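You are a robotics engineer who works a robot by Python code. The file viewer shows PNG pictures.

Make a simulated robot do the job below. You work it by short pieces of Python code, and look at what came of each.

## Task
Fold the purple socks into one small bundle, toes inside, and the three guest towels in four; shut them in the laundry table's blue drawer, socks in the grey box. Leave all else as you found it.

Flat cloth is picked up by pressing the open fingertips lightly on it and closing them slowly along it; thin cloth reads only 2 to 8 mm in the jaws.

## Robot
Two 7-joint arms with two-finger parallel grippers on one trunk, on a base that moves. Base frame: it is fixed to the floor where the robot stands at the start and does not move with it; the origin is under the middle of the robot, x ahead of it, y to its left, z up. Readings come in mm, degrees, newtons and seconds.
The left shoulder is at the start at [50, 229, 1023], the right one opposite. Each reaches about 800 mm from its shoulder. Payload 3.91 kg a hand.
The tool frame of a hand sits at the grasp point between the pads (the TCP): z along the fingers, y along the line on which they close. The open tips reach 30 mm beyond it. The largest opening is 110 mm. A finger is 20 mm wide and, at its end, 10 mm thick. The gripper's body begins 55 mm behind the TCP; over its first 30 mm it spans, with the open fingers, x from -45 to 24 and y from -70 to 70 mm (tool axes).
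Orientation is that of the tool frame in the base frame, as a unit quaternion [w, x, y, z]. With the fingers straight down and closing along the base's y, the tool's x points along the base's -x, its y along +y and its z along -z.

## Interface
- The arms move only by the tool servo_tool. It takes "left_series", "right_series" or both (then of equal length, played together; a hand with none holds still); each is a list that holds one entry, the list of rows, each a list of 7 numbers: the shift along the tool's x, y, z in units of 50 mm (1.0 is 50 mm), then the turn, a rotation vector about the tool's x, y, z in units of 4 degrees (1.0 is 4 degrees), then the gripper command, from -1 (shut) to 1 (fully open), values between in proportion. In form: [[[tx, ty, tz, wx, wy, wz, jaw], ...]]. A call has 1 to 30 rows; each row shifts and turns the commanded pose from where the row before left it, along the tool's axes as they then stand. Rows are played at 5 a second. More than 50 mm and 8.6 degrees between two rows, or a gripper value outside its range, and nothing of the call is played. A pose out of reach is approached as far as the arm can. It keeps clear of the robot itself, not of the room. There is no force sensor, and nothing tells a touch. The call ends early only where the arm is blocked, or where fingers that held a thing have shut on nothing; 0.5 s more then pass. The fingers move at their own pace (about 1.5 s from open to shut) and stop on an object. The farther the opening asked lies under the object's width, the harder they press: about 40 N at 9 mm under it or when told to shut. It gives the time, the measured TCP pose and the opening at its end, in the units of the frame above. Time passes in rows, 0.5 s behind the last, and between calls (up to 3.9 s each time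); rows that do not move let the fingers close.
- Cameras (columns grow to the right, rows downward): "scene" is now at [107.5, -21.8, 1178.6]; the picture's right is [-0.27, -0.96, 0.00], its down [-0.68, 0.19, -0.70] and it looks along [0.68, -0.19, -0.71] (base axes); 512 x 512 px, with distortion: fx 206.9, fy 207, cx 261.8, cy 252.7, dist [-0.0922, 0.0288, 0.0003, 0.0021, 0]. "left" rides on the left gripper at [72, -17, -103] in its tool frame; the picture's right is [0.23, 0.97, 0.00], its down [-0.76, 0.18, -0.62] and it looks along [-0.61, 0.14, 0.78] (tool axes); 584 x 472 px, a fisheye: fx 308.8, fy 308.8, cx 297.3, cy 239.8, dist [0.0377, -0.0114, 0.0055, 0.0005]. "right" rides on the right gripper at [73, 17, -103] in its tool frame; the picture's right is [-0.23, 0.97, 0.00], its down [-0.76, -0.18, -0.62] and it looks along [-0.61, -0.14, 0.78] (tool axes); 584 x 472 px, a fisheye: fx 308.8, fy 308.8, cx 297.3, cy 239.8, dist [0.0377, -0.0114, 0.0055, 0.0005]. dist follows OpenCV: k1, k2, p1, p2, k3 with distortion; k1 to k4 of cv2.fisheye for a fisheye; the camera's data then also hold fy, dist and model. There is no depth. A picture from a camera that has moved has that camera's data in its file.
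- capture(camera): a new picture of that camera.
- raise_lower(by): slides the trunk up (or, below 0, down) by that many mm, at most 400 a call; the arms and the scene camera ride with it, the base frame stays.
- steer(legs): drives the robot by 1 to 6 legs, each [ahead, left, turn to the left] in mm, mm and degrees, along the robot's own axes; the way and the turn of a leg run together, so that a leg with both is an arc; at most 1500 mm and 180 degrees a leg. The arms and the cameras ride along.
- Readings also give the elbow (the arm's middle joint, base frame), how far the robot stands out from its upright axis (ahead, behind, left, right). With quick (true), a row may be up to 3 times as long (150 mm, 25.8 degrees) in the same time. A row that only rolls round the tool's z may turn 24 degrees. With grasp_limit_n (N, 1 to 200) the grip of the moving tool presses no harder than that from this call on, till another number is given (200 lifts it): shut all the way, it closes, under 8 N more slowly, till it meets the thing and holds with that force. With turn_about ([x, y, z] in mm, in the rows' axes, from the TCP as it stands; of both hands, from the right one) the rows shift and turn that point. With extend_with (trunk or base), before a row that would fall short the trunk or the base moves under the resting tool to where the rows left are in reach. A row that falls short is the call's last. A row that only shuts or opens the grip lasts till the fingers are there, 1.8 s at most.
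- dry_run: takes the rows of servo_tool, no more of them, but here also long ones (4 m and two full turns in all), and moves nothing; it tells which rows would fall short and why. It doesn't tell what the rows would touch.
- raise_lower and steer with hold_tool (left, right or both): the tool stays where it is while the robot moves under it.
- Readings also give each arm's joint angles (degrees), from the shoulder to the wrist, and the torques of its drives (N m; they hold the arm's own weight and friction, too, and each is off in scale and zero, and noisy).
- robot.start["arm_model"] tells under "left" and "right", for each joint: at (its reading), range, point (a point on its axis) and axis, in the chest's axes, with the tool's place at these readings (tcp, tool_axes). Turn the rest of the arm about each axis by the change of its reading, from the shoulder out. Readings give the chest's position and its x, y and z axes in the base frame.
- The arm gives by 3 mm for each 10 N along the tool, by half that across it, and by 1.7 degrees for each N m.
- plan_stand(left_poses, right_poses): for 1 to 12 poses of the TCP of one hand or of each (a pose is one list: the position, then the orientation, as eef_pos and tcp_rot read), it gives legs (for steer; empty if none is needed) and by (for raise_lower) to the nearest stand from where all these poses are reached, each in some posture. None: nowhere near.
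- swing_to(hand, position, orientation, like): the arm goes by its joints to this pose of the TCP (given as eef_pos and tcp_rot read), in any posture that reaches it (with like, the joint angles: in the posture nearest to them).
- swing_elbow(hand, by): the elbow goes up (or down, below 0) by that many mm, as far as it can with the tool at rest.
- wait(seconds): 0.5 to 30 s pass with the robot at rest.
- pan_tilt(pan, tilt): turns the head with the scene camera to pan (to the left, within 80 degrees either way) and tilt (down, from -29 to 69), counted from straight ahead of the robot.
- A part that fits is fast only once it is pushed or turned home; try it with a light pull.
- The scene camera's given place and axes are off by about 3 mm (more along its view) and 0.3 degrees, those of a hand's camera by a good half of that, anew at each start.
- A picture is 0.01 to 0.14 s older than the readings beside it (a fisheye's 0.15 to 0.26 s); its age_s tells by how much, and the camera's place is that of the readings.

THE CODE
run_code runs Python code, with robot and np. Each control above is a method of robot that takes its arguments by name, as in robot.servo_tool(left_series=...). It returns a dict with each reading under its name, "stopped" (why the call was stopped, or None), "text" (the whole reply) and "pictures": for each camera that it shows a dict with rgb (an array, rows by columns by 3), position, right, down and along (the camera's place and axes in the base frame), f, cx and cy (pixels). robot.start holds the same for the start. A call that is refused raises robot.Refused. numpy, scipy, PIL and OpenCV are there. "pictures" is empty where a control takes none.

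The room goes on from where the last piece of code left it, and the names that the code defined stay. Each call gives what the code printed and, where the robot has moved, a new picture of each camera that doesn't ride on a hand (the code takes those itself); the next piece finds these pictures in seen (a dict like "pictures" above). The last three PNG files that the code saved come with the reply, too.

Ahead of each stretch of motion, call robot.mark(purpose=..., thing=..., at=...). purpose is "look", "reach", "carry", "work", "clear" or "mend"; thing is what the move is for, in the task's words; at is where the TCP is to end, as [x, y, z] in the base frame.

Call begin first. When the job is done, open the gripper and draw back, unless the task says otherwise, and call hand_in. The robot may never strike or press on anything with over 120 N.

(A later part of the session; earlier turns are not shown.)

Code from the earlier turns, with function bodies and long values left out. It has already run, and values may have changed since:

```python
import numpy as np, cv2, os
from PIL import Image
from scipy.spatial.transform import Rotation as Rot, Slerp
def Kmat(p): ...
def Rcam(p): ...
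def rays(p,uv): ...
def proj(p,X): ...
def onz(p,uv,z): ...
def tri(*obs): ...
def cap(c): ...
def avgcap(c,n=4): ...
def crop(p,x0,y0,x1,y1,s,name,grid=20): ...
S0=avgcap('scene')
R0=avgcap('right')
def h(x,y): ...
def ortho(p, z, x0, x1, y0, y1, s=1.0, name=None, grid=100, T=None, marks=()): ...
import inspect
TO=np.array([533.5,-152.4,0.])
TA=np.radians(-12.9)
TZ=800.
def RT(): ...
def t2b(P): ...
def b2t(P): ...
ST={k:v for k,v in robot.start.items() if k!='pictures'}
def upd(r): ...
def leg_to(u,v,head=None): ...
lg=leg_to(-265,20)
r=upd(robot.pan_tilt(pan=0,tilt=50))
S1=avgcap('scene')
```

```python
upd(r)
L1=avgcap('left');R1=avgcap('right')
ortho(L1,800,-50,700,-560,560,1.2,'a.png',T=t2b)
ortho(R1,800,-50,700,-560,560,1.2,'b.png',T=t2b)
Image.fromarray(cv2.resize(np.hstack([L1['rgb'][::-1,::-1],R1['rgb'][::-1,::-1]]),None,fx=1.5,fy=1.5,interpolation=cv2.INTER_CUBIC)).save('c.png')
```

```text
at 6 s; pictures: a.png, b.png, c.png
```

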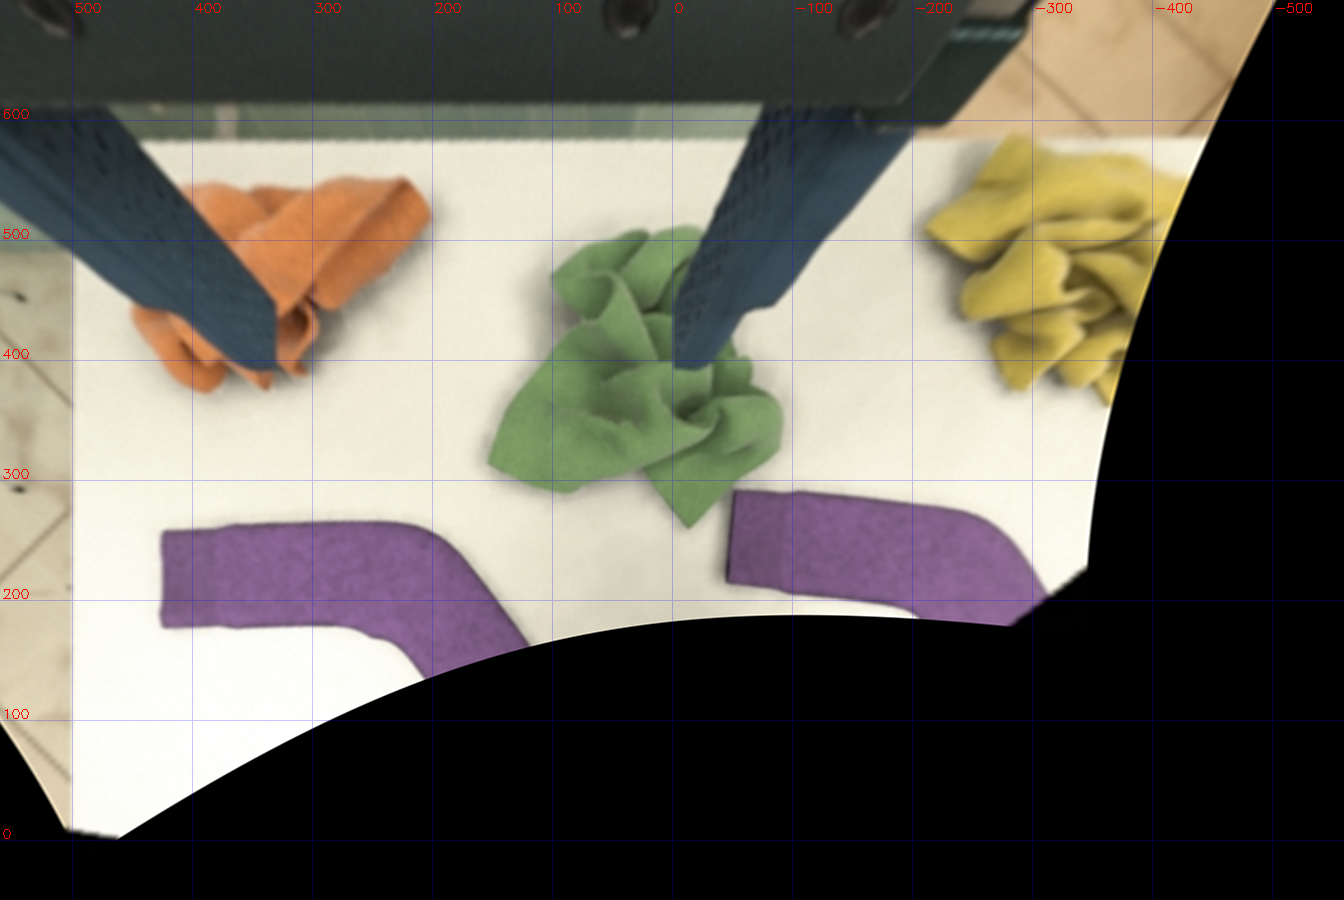

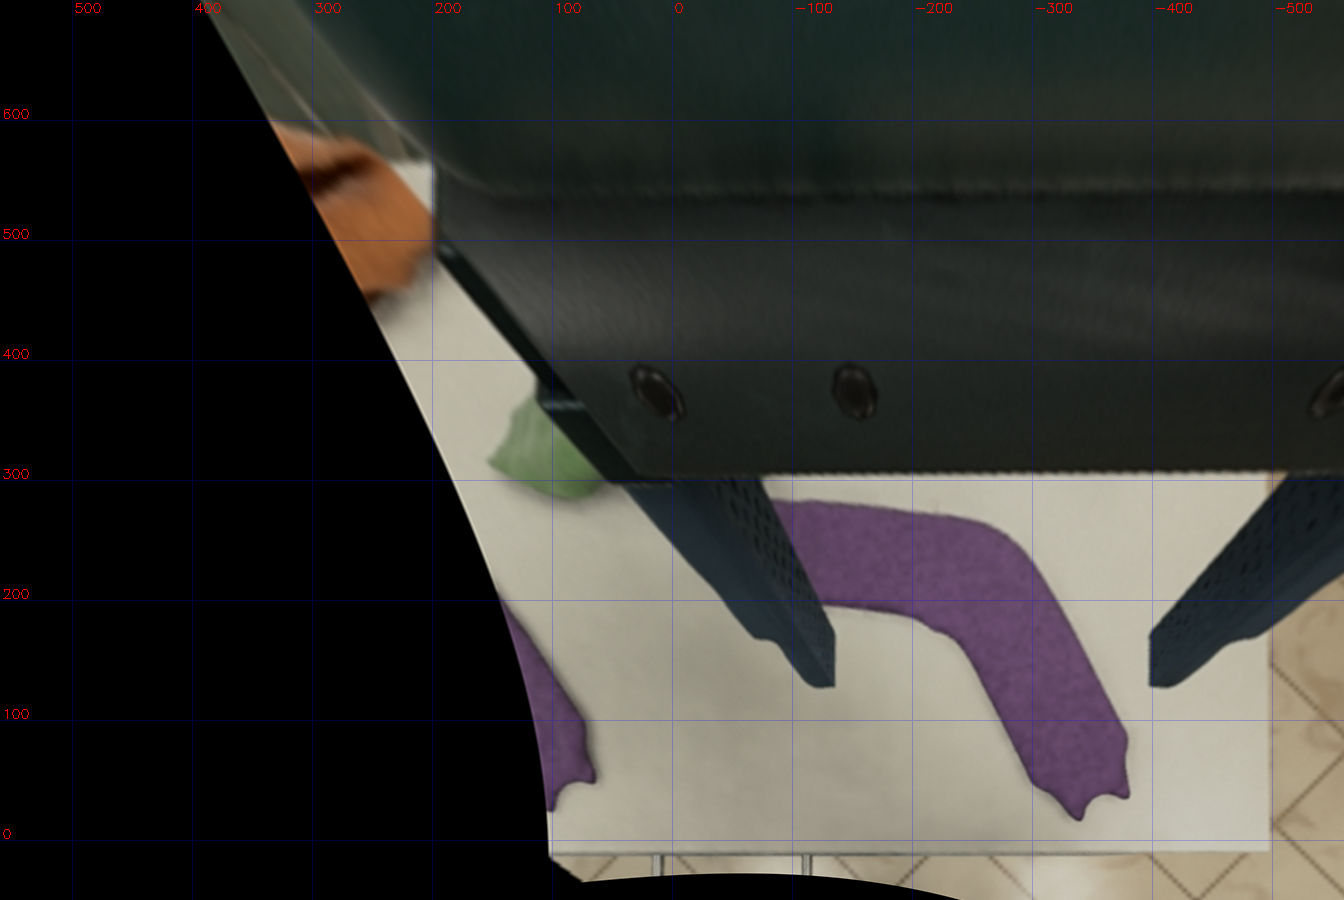

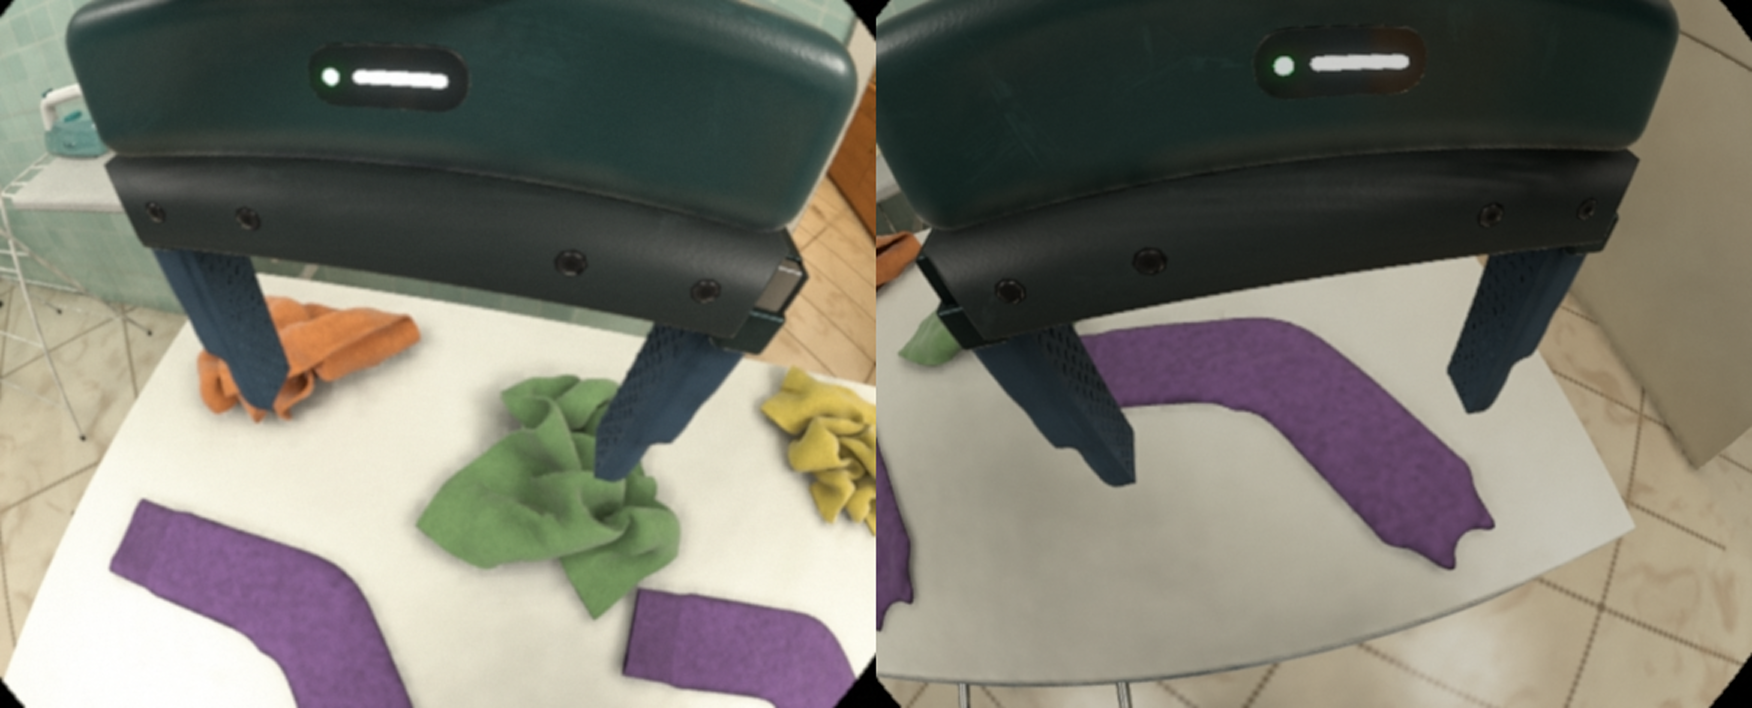

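```python
from scipy.interpolate import PchipInterpolator, CubicHermiteSpline
R0m=Rot.from_matrix(np.diag([-1.,1,-1]))
def ori(a):  # yaw, pitch (fingers point ahead), roll (fingers point left), table frame
    return RT()*Rot.from_euler('ZYX',[a[0],-a[1],a[2]],degrees=True)*R0m
def pose_of(s):  # s = u,v,h of the finger tips, yaw,pitch,roll
    R=ori(s[3:6]); return t2b([s[0],s[1],s[2]+TZ])-R.apply([0,0,30.]),R
def quat(R): q=R.as_quat(); return [q[3],q[0],q[1],q[2]]
def meas(hd):
    q=ST[hd+'_tcp_rot']; return np.array(ST[hd+'_eef_pos'],float),Rot.from_quat([q[1],q[2],q[3],q[0]])
def state_of(p,R,near=0):
    t=b2t(p+R.apply([0,0,30.])); t[2]-=TZ
    e=(RT().inv()*R*R0m.inv()).as_euler('ZYX',degrees=True)
    y=e[0]+360*np.round((near-e[0])/360)
    return np.array([*t,y,-e[1],e[2]])
CMD={}
def sync(*hs):
    for hd in hs or ('left','right'):
        w=CMD[hd][6] if hd in CMD else 110.; near=CMD[hd][3] if hd in CMD else 0
        CMD[hd]=np.r_[state_of(*meas(hd),near),w]
def now(hd): return np.r_[state_of(*meas(hd),CMD[hd][3]),ST[hd+'_grip_width']]
def K(n,u=None,v=None,h=None,yaw=None,pit=None,rol=None,w=None): return (n,[u,v,h,yaw,pit,rol,w])
def sample(s0,keys,ease=True):
    T=[0];V=[np.array(s0,float)]
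    for n,k in keys:
        T.append(T[-1]+n); V.append(np.array([V[-1][i] if x is None else x for i,x in enumerate(k)],float))
    T=np.array(T,float);V=np.array(V)
    if len(T)>2: D=PchipInterpolator(T,V).derivative()(T)
    else: D=np.zeros_like(V)
    D[0]=(V[1]-V[0])/(T[1]-T[0])*(.5 if ease else 1); D[-1]=(V[-1]-V[-2])/(T[-1]-T[-2])*(.4 if ease else 1)
    t=np.arange(1,int(T[-1])+1); S=CubicHermiteSpline(T,V,D)(t)
    S[:,6]=np.interp(t,T,V[:,6]); return S
def rows_of(s0,S):
    p,R=pose_of(s0); out=[]
    for s in S:
        p2,R2=pose_of(s)
        out.append([*(R.inv().apply(p2-p)/50),*(np.degrees((R.inv()*R2).as_rotvec())/4),float(np.clip(s[6]/55-1,-1,1))]); p,R=p2,R2
    return np.array(out)
def show():
    for hd in ('left','right'): print(hd,'cmd',CMD[hd],'now',now(hd),'\n    q',ST[hd+'_joint angles'],'tq',ST[hd+'_joint torques'])
    print('t',ST['time_s'],'chest',b2t(ST['chest position']))
def go(left=None,right=None,dry=False,quiet=False,ease=True,**kw):
    S={}
    for hd,k in (('left',left),('right',right)):
        if k is not None: S[hd]=k if isinstance(k,np.ndarray) else sample(CMD[hd],k,ease)
    n=max(len(s) for s in S.values())
    for hd in S: S[hd]=np.vstack([S[hd]]+[S[hd][-1:]]*(n-len(S[hd])))
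    RW={hd:rows_of(CMD[hd],S[hd]) for hd in S}
    lim=3 if kw.get('quick') else 1
    for hd,rw in RW.items():
        a=np.linalg.norm(rw[:,:3],axis=1).max()*50; b=np.linalg.norm(rw[:,3:6],axis=1).max()*4
        if dry: print(hd,'rows',n,'max step %.1f mm %.1f deg'%(a,b))
        assert a<=50*lim and b<=8.6*lim,(hd,a,b)
    if dry:
        if n>30:
            idx=np.unique(np.linspace(0,n-1,30).round().astype(int)); RW={hd:rows_of(CMD[hd],S[hd][idx]) for hd in S}
        r=robot.dry_run(**{hd+'_series':[RW[hd].tolist()] for hd in RW}); print(r['text']); return r
    for i in range(0,n,30):
        r=upd(robot.servo_tool(**{hd+'_series':[RW[hd][i:i+30].tolist()] for hd in RW},**kw))
        for hd in S: CMD[hd]=S[hd][min(i+29,n-1)].copy()
        if r['stopped']:
            print('STOPPED',r['stopped']); print(r['text']); sync(*S.keys()); break
    if not quiet: show()
    return r
def mark(purpose,thing,s):
    s=list(s)+[0]*(6-len(s)); robot.mark(purpose=purpose,thing=thing,at=[round(float(x),1) for x in pose_of(s)[0]])
sync(); show()
# register sock 2 onto sock 1
def purple(im):
    hsv=cv2.cvtColor(im,cv2.COLOR_RGB2HSV); return ((hsv[...,0]>125)&(hsv[...,0]<170)&(hsv[...,1]>55))
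O=ortho(S1,804,-50,700,-560,560,1,None,T=t2b); m=purple(O).astype(np.uint8)
cs,_=cv2.findContours(m,cv2.RETR_EXTERNAL,cv2.CHAIN_APPROX_NONE); cs=sorted(cs,key=cv2.contourArea)[-2:]
cs=[np.c_[700-c[:,0,1],560-c[:,0,0]].astype(float) for c in cs]; cs.sort(key=lambda c:-c[:,1].mean())
from scipy.spatial import cKDTree
from scipy.optimize import least_squares
tr=cKDTree(cs[0]); c2=cs[1].mean(0)
def ap(x,P): return Rot.from_euler('z',x[2],degrees=True).apply(np.c_[np.array(P)-c2,np.zeros(len(P))])[:,:2]+x[:2]
sol=least_squares(lambda x:tr.query(ap(x,cs[1]))[0],[*cs[0].mean(0),5],loss='soft_l1'); print(sol.x,c2,np.mean(sol.fun))
SX=sol.x
print(ap(SX,[(253,-48.5),(40,-357),(215,-265)]))
go(left=[K(12,252,-65,45,-5,0,0,50)],right=[K(12,58,-349,45,-62,0,0,50)],dry=True)
```

```text
left cmd [274.9 130.8 270.    0.3  -0.5   0.2 110. ] now [274.9 130.8 270.    0.3  -0.5   0.2 110. ] 
    q [101.0, 22.4, -89.7, 72.9, 98.7, -97.7, 51.3] tq [15.99, 0.45, 5.58, -0.71, 0.02, 0.01, -0.06]
right cmd [  57.1 -245.3  177.8   -0.1   -0.4   -0.4  110. ] now [  57.1 -245.3  177.8   -0.1   -0.4   -0.4  110. ] 
    q [67.3, 70.6, -63.9, 134.1, -92.1, 98.9, -118.4] tq [10.72, 2.95, 4.92, -0.03, -0.06, -0.17, -0.09]
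t 6.4 chest [-264.4   20.3 1192.8]
[175.2 233.8   8.2] [ 182.2 -231.9] 3.8925056343789524
[[219.2 425.4]
 [ 52.2  89.7]
 [212.4 205.7]]
left rows 12 max step 31.7 mm 0.6 deg
right rows 12 max step 17.9 mm 6.6 deg
every row is in reach
at 6 s; pictures: scene
```

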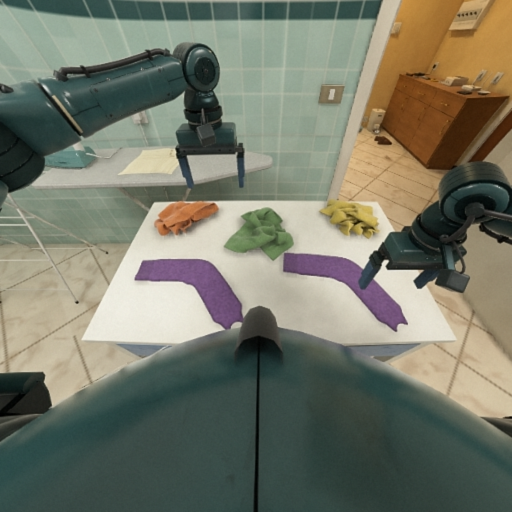

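```python
mark('reach','purple socks',[252,-65,0,-5])
go(left=[K(11,252,-65,45,-5,0,0,50)],right=[K(11,58,-349,45,-62,0,0,50)])
def tips(hd,s=None):
    s=now(hd) if s is None else s; p,R=pose_of(s); w=s[6]/2
    return [p+R.apply([[x,sg*y,30] for x,y in ((-10,w),(10,w),(10,w+10),(-10,w+10))]) for sg in (1,-1)]
def hands(name='c.png',n=2,s=1.5):
    global L,R
    L=avgcap('left',n);R=avgcap('right',n)
    Image.fromarray(cv2.resize(np.hstack([L['rgb'][::-1,::-1],R['rgb'][::-1,::-1]]),None,fx=s,fy=s,interpolation=cv2.INTER_CUBIC)).save(name)
def top(p,u0,u1,v0,v1,s,name,hh=0,grid=20,marks=()): return ortho(p,TZ+hh,u0,u1,v0,v1,s,name,grid,t2b,marks)
hands()
top(L,180,340,-160,40,4,'a.png',3,marks=[b2t(x) for t in tips('left') for x in t])
top(R,-30,130,-450,-250,4,'b.png',3,marks=[b2t(x) for t in tips('right') for x in t])
```

```text
left cmd [252. -65.  45.  -5.   0.  -0.  50.] now [251.3 -64.9  44.9  -5.   -0.1   0.1  49.9] 
    q [78.5, -10.6, -98.3, 46.3, 85.9, -78.0, 53.2] tq [15.92, -1.29, 4.32, 0.29, 0.01, 0.05, -0.12]
right cmd [  58. -349.   45.  -62.   -0.    0.   50.] now [  58.4 -348.9   45.2  -61.9   -0.    -0.2   49.9] 
    q [48.2, 83.9, -72.2, 121.7, -106.6, 72.3, -78.5] tq [8.25, 7.68, 5.28, 1.76, -0.09, -0.12, -0.14]
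t 9.1 chest [-264.4   20.4 1192.3]
at 9 s; pictures: scene, c.png, a.png, b.png
```

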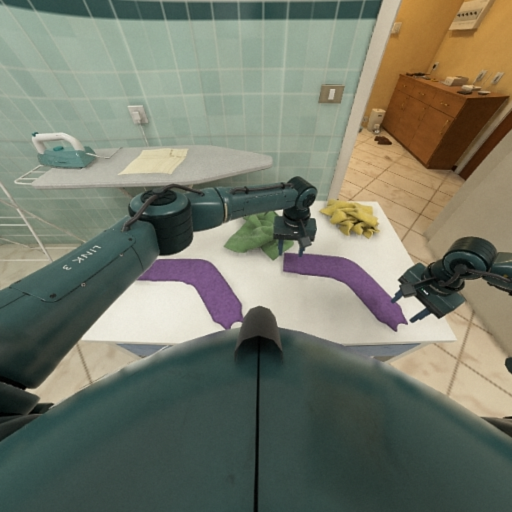

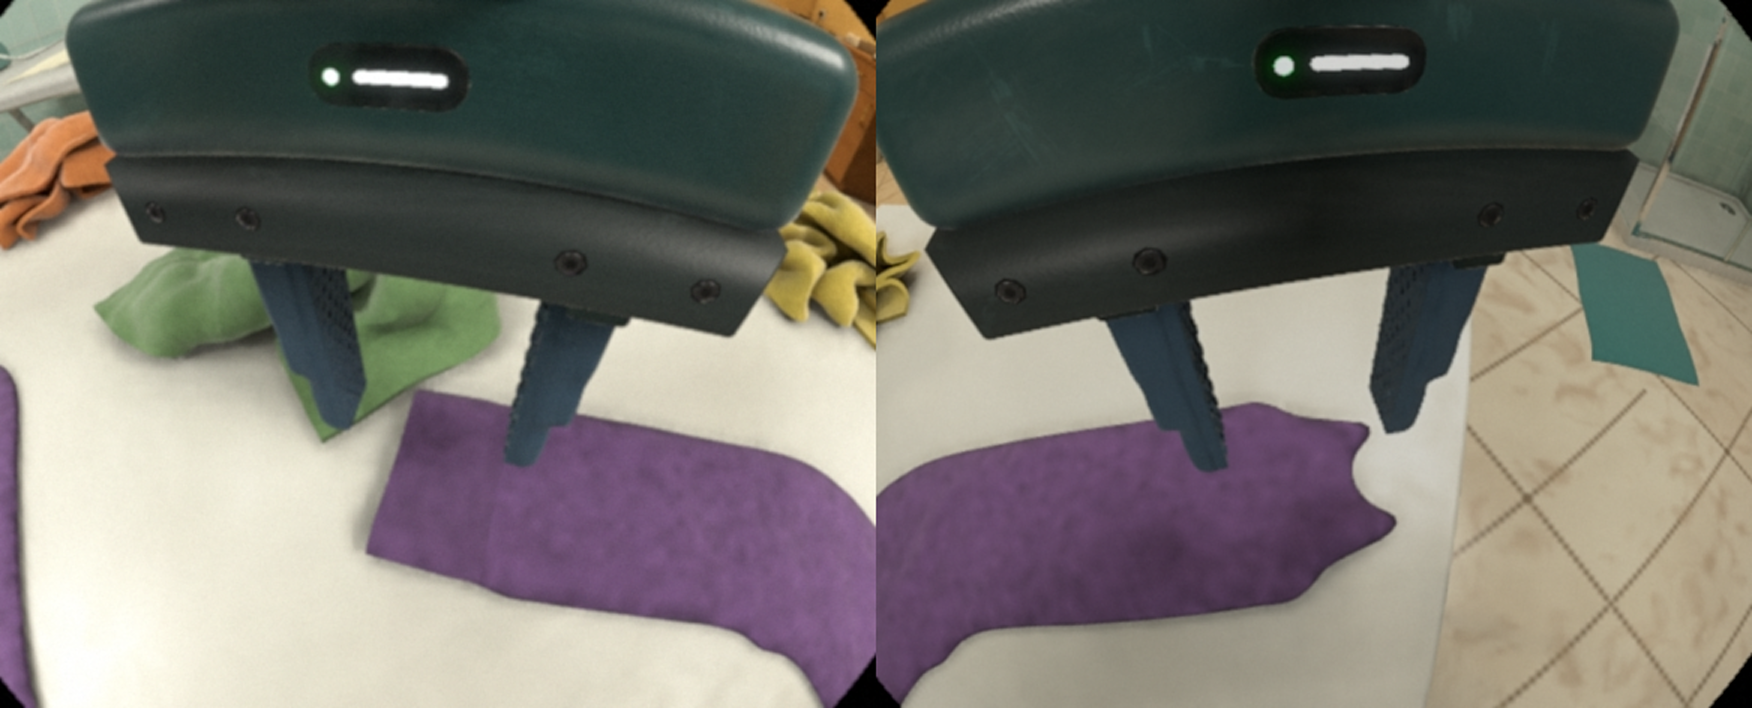

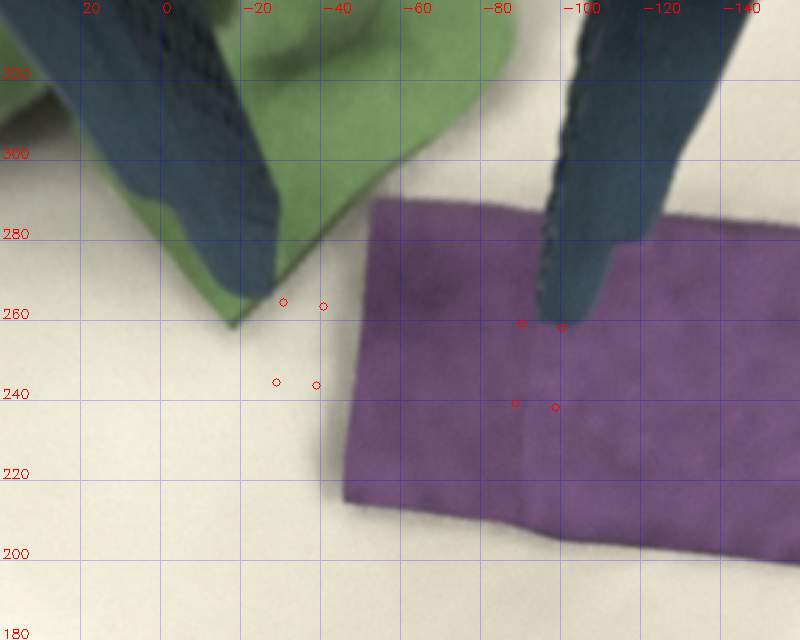

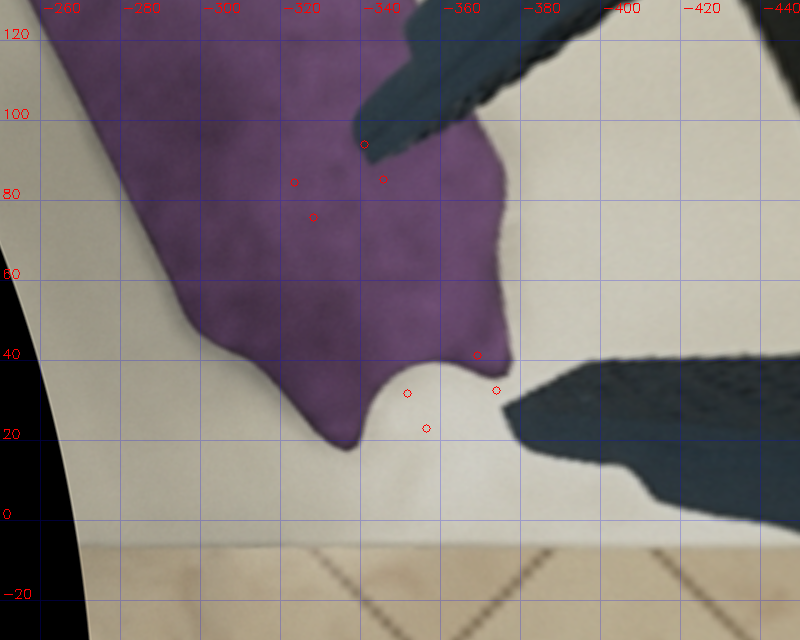

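```python
def px(p,u,v,hh): return proj(p,t2b([u,v,TZ+hh]))[0]
def trit(*obs):
    X,e=tri(*[(p,px(p,*a)) for p,a in obs]); t=b2t(X); t[2]-=TZ; return t,e
L2,R2=L,R
top(L1,180,340,-160,40,4,'a.png',3)
top(R1,-30,130,-450,-250,4,'b.png',3)
```

```text
at 9 s; pictures: a.png, b.png
```

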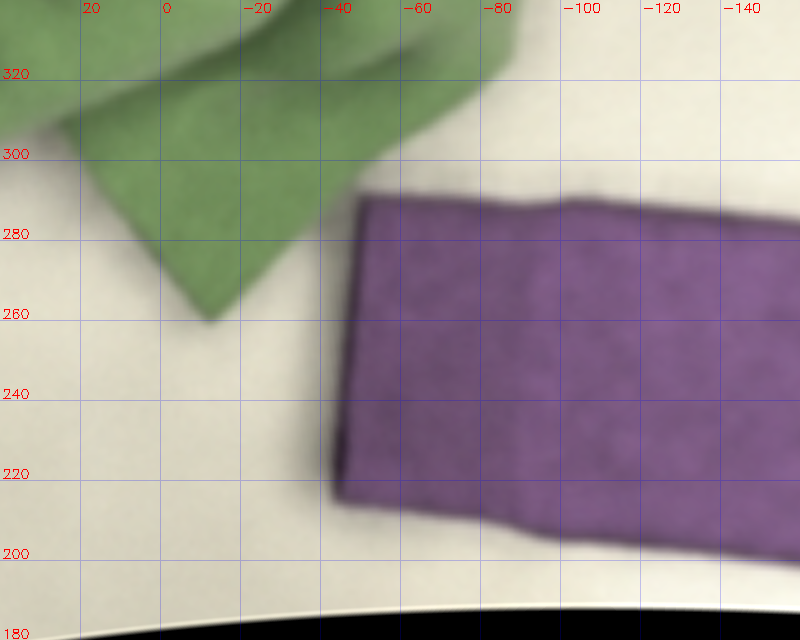

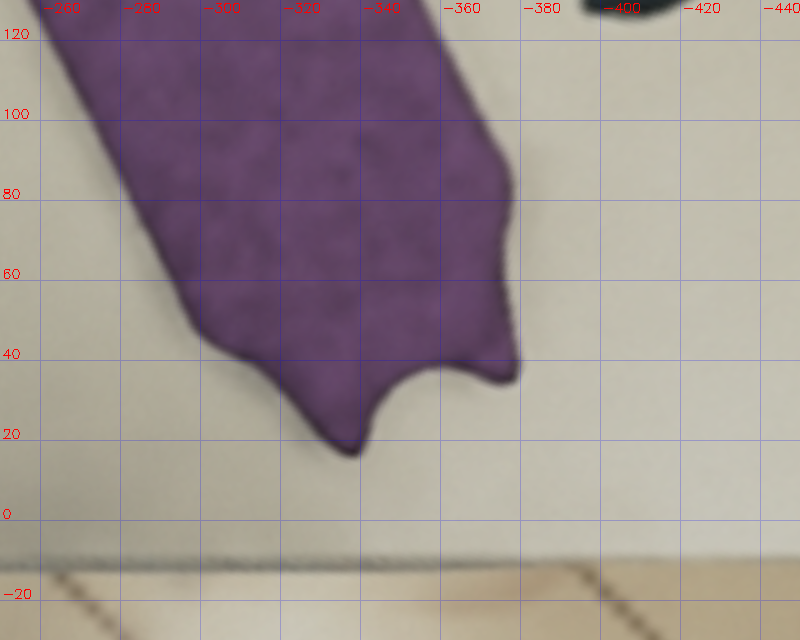

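```python
go(left=[K(5,251,-68,4)],right=[K(5,60,-347,4)])
def touch(hs,step=2.,want=1.5,lo=-14,verbose=True):
    hs=list(hs)
    while hs:
        go(**{hd:[K(1,h=CMD[hd][2]-step)] for hd in hs},quiet=True)
        for hd in list(hs):
            d=now(hd)[2]-CMD[hd][2]
            if verbose: print(hd,round(CMD[hd][2],1),now(hd),ST[hd+'_joint torques'])
            if d>want or CMD[hd][2]<lo: hs.remove(hd)
touch(['left','right'])
hands()
```

```text
left cmd [251. -68.   4.  -5.   0.  -0.  50.] now [249.5 -68.    4.2  -5.   -0.1   0.1  49.9] 
    q [73.7, -13.5, -99.2, 39.8, 83.7, -74.7, 50.4] tq [16.02, -1.11, 3.69, 1.06, -0.04, 0.05, -0.06]
right cmd [  60. -347.    4.  -62.   -0.    0.   50.] now [  60.3 -347.2    3.7  -61.7   -0.    -0.2   49.9] 
    q [44.4, 80.1, -74.6, 117.4, -111.3, 67.8, -77.8] tq [8.18, 7.1, 4.9, 2.23, -0.13, -0.23, -0.05]
t 10.5 chest [-264.4   20.3 1192.3]
left 2.0 [250.  -68.    2.1  -5.   -0.1   0.1  49.9] [15.25, -1.59, 3.11, 0.34, -0.01, 0.07, -0.06]
right 2.0 [  60.  -347.1    2.   -61.7    0.1   -0.2   49.9] [8.23, 7.06, 4.93, 1.58, -0.09, -0.26, -0.09]
left 0.0 [249.8 -67.9   0.6  -5.   -0.1  -0.   49.9] [14.42, -1.38, 3.33, 0.92, 0.0, 0.04, -0.05]
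right 0.0 [  60.1 -347.2    0.1  -61.7    0.1   -0.2   49.9] [8.17, 7.47, 4.8, 1.91, -0.06, -0.21, -0.09]
left -2.0 [250.  -68.    0.1  -4.9   0.   -0.1  49.9] [12.67, -1.39, 2.65, 0.27, -0.07, 0.16, -0.12]
right -2.0 [  59.8 -347.2   -0.6  -61.7    0.1    0.1   49.9] [7.16, 7.56, 4.2, 2.0, -0.03, -0.26, -0.1]
right -4.0 [  59.8 -347.2   -0.8  -61.7    0.2    0.1   49.9] [6.16, 5.97, 3.5, 1.0, -0.08, -0.37, -0.1]
at 13 s; pictures: scene, c.png
```

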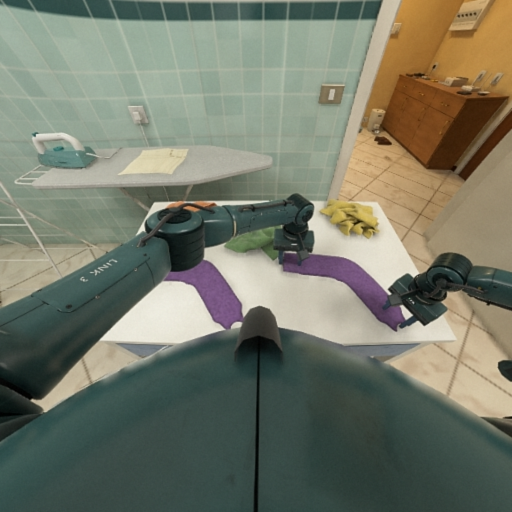

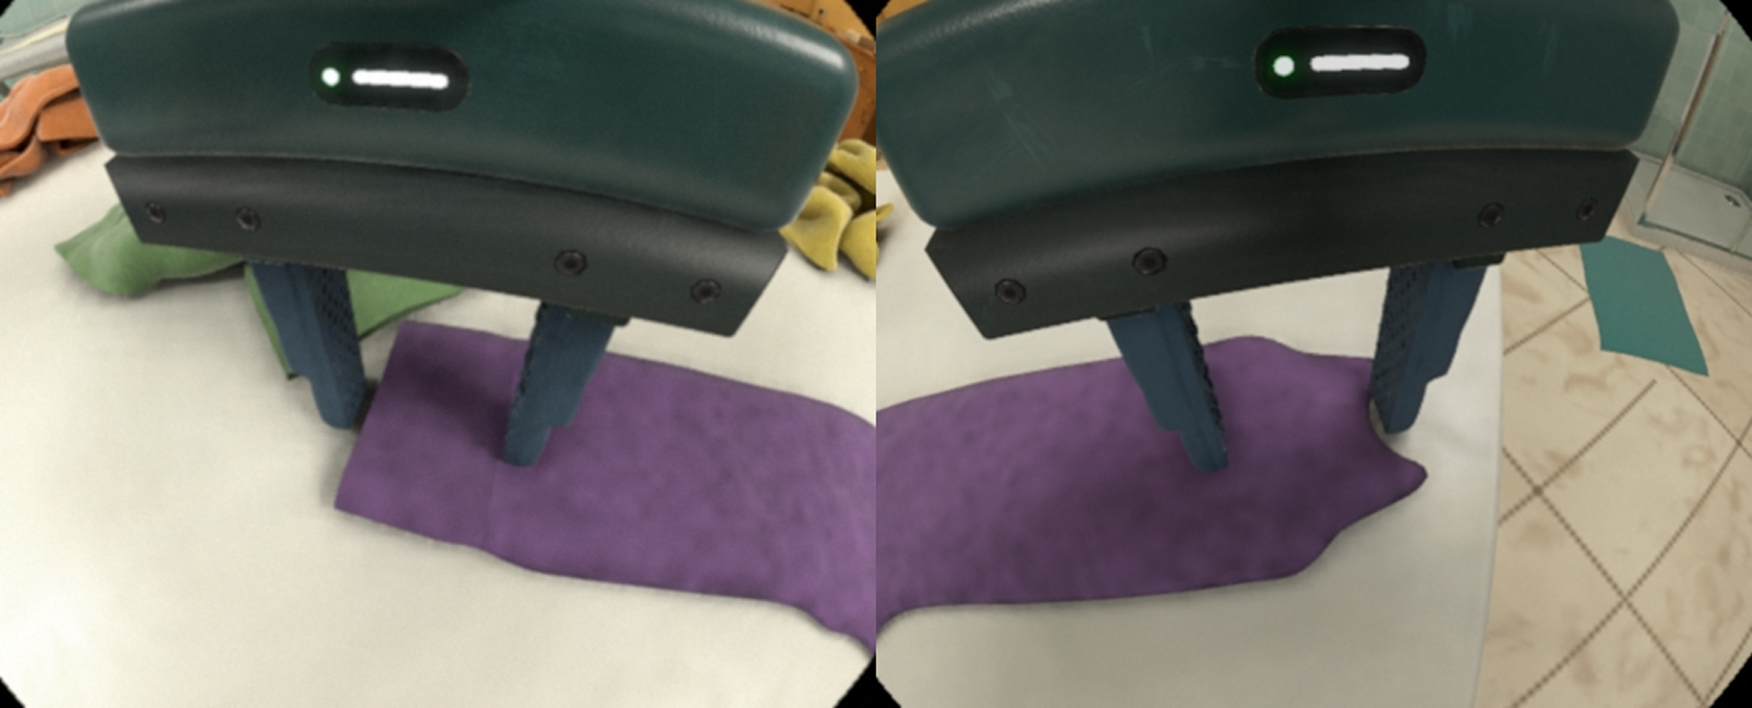

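```python
go(left=[K(8,w=0),K(2)],right=[K(8,h=-2.5,w=0),K(2)])
hands()
```

```text
left cmd [251. -68.  -2.  -5.   0.  -0.   0.] now [249.7 -69.7   0.2  -5.   -0.2  -0.5   3.7] 
    q [73.1, -13.8, -98.9, 38.8, 83.5, -74.0, 49.7] tq [13.84, 0.64, 1.7, -0.18, -0.52, -0.24, -0.04]
right cmd [  60.  -347.    -2.5  -62.    -0.     0.     0. ] now [  61.6 -346.    -0.4  -62.1   -0.1    0.3    3.4] 
    q [43.9, 79.7, -74.7, 116.8, -111.6, 66.8, -77.6] tq [6.52, 8.06, 3.44, 1.06, -0.07, 0.27, -0.1]
t 21.3 chest [-264.8   20.6 1192.5]
at 21 s; pictures: scene, c.png
```

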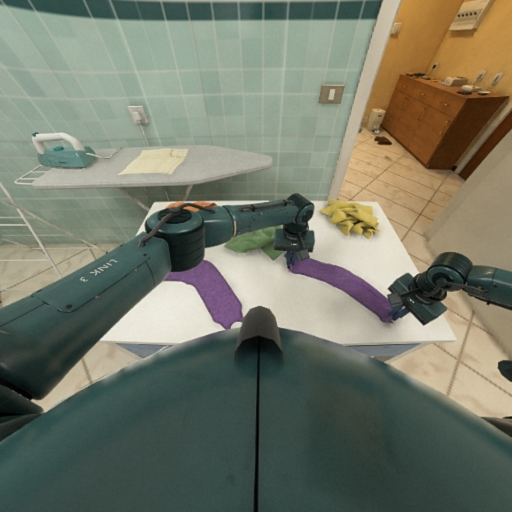

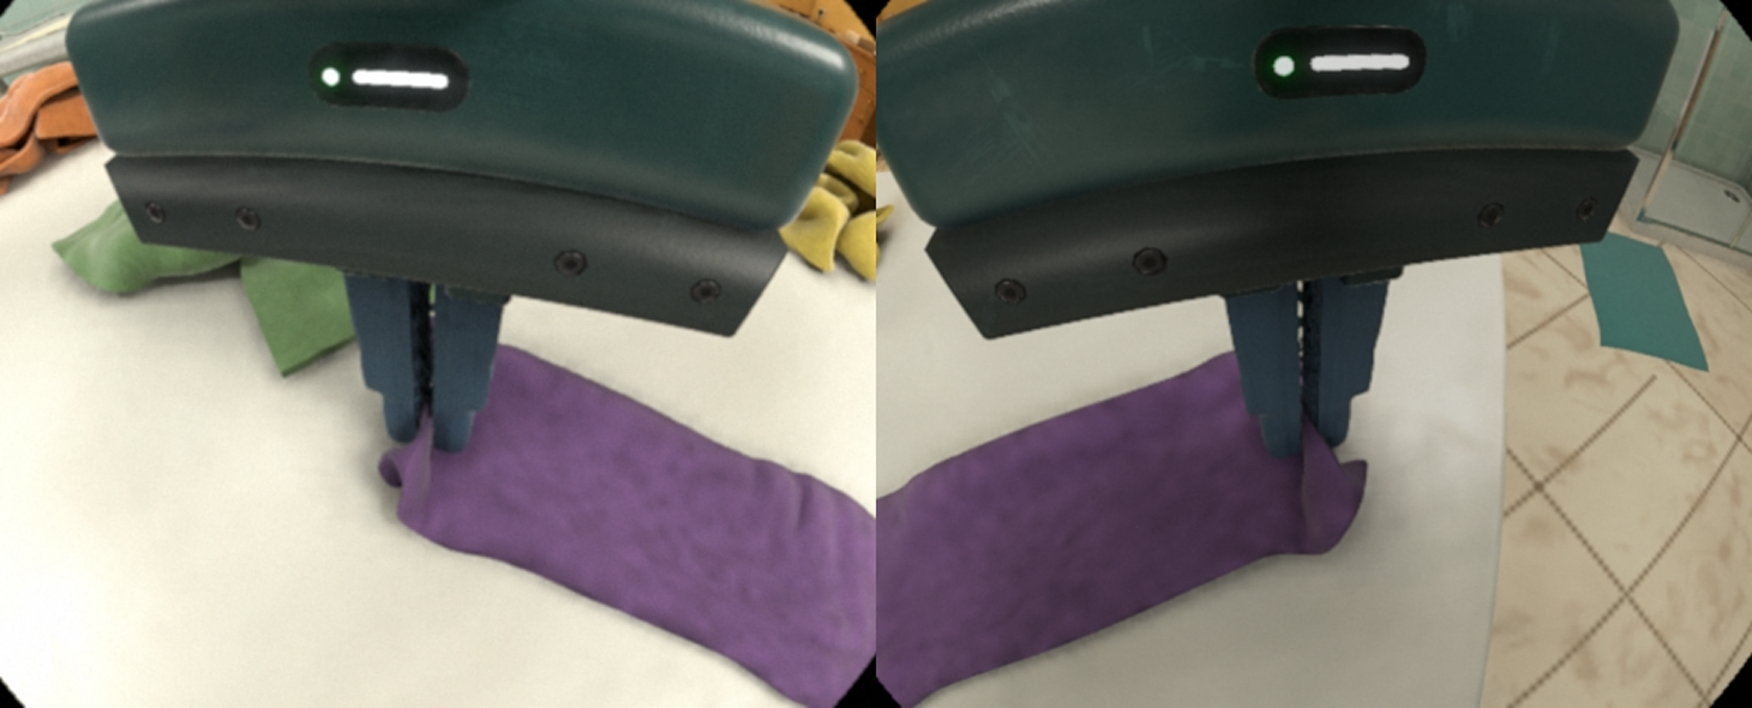

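```python
kl=[K(5,252,-75,80,-5),K(5,255,100,130,-2),K(8,250,368,120,0)]
kr=[K(5,84,-322,80,-60),K(5,105,-160,130,-57),K(8,116,98,120,-54)]
go(left=kl,right=kr,dry=True)
mark('carry','purple socks',[250,368,120,0])
go(left=kl,right=kr)
hands(); S=avgcap('scene',2); crop(S,80,150,400,370,4,'a.png')
```

```text
left rows 18 max step 46.9 mm 0.8 deg
right rows 18 max step 41.1 mm 0.7 deg
every row is in reach
left cmd [250. 368. 120.   0.   0.  -0.   0.] now [250.2 368.3 120.6  -0.1  -0.    0.3   3.7] 
    q [87.1, 55.0, -95.4, 83.4, 89.0, -82.2, 28.5] tq [13.6, 0.69, 5.89, -0.04, -0.14, -0.11, 0.03]
right cmd [116.  98. 120. -54.  -0.   0.   0.] now [115.8  98.2 119.2 -53.8  -0.1   0.2   3.4] 
    q [72.5, 1.8, -81.5, 91.8, -107.6, 97.9, -38.8] tq [17.25, -1.92, 6.33, 2.29, -0.07, -0.26, -0.15]
t 25.4 chest [-264.3   20.1 1193.8]
at 26 s; pictures: scene, c.png, a.png
```

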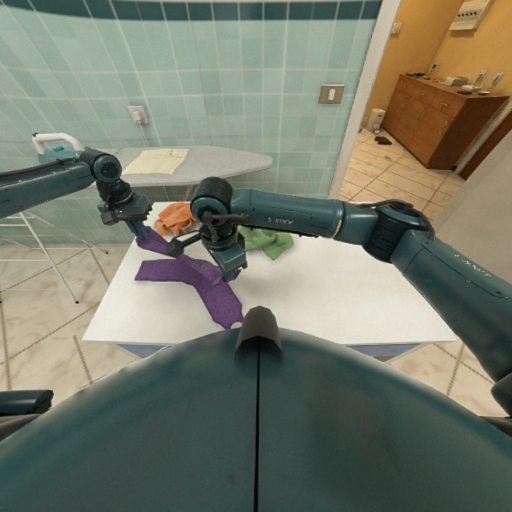

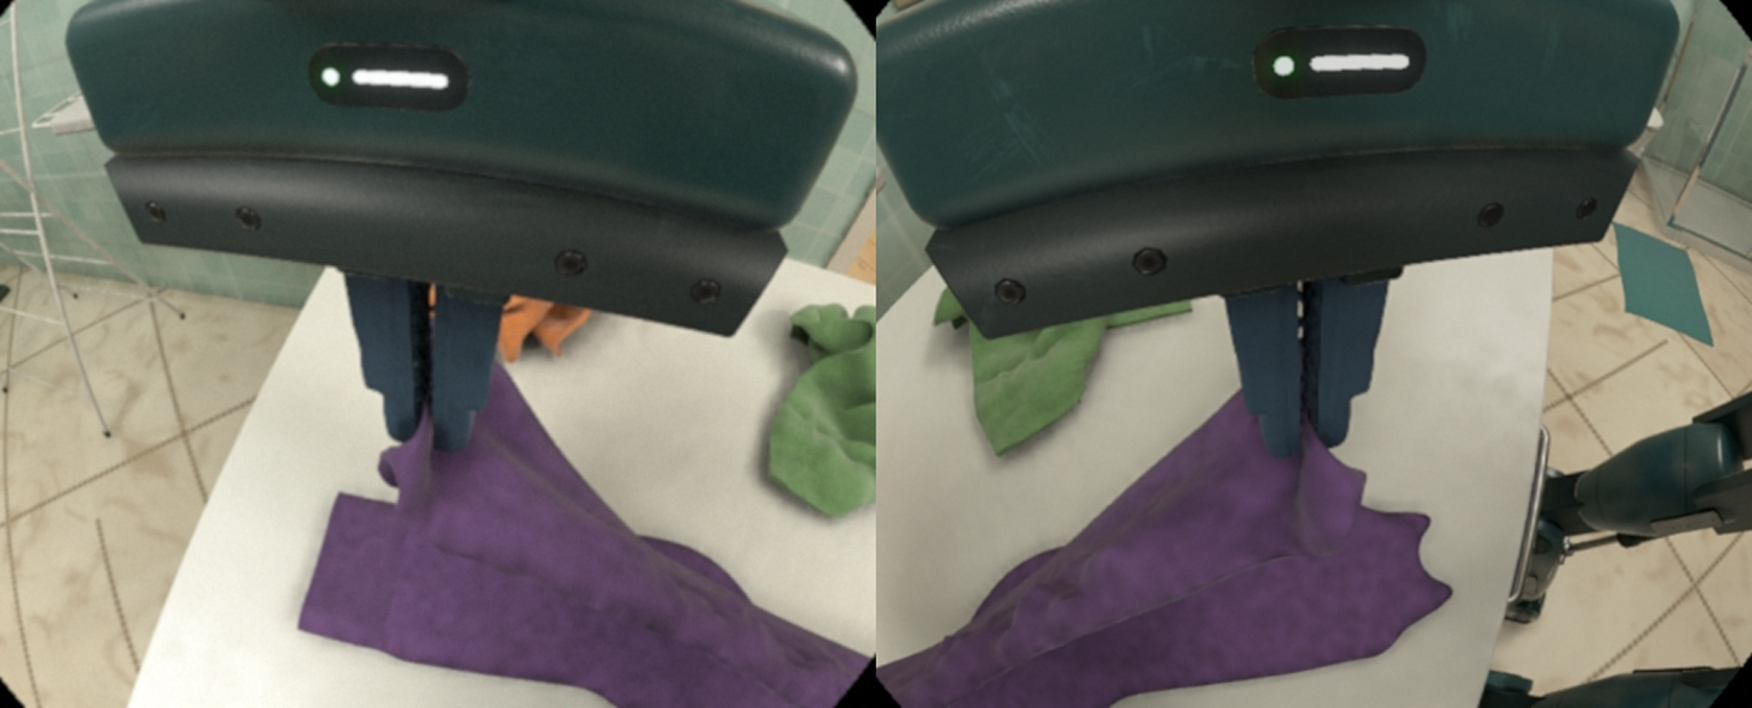

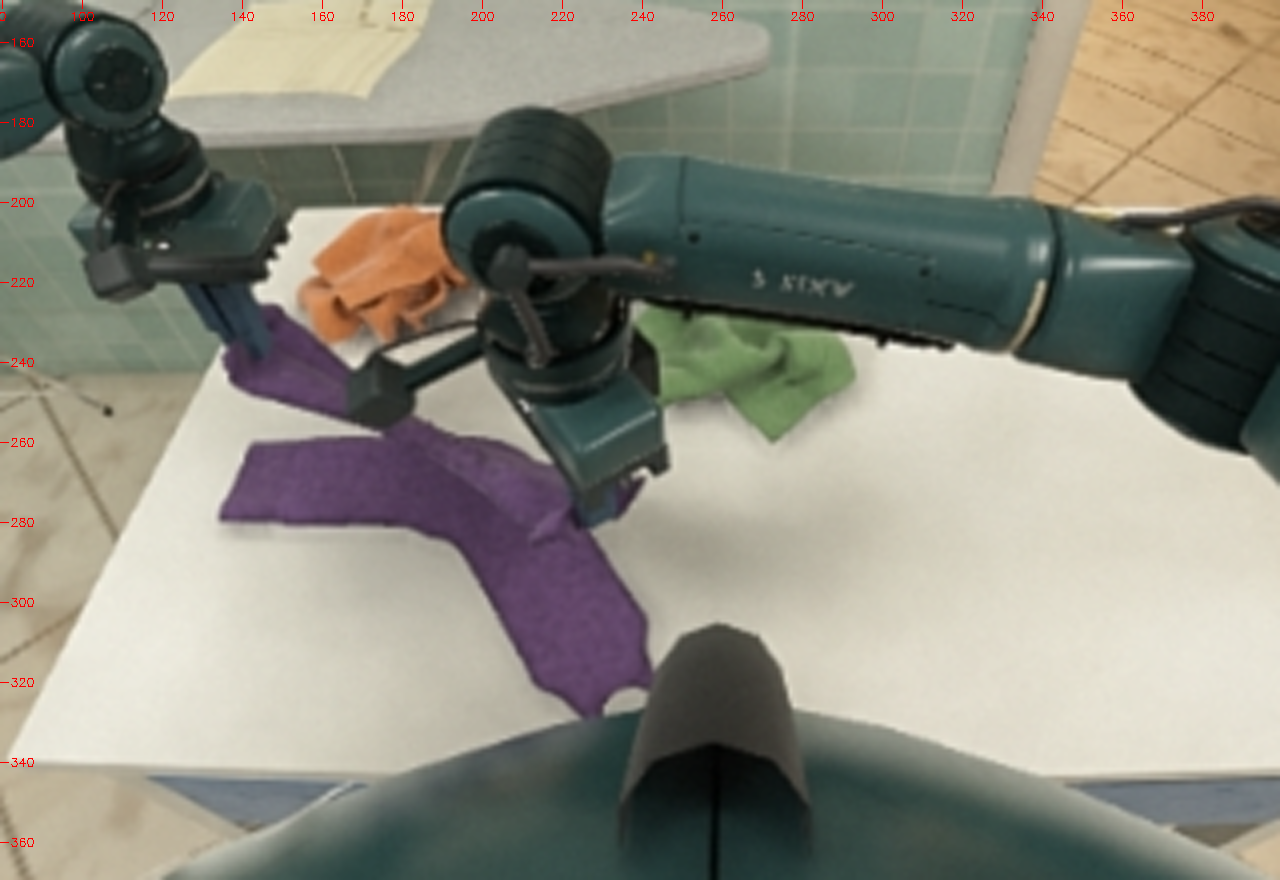

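```python
kl=[K(4,300,345,100),K(4,278,354,58)]
kr=[K(4,166,76,100),K(4,146,85,58)]
mark('carry','purple socks',[218,383,6,0])
go(left=kl,right=kr)
hands(); S=avgcap('scene',2); crop(S,80,150,400,370,4,'a.png')
top(S,0,400,0,500,2.5,'b.png',5,50)
```

```text
left cmd [278. 354.  58.   0.   0.  -0.   0.] now [277.8 354.   58.3  -0.1   0.   -0.1   3.7] 
    q [81.5, 47.2, -97.7, 72.5, 88.7, -74.9, 25.7] tq [14.11, 1.26, 5.64, 0.19, -0.06, 0.0, 0.0]
right cmd [146.  85.  58. -54.  -0.   0.   0.] now [146.   84.8  57.5 -53.8  -0.1   0.2   3.4] 
    q [68.6, 3.5, -85.5, 84.6, -111.6, 90.8, -46.2] tq [18.06, -2.89, 5.72, 2.15, -0.01, -0.2, -0.17]
t 27.8 chest [-264.4   20.4 1191.9]
at 28 s; pictures: scene, c.png, a.png, b.png
```

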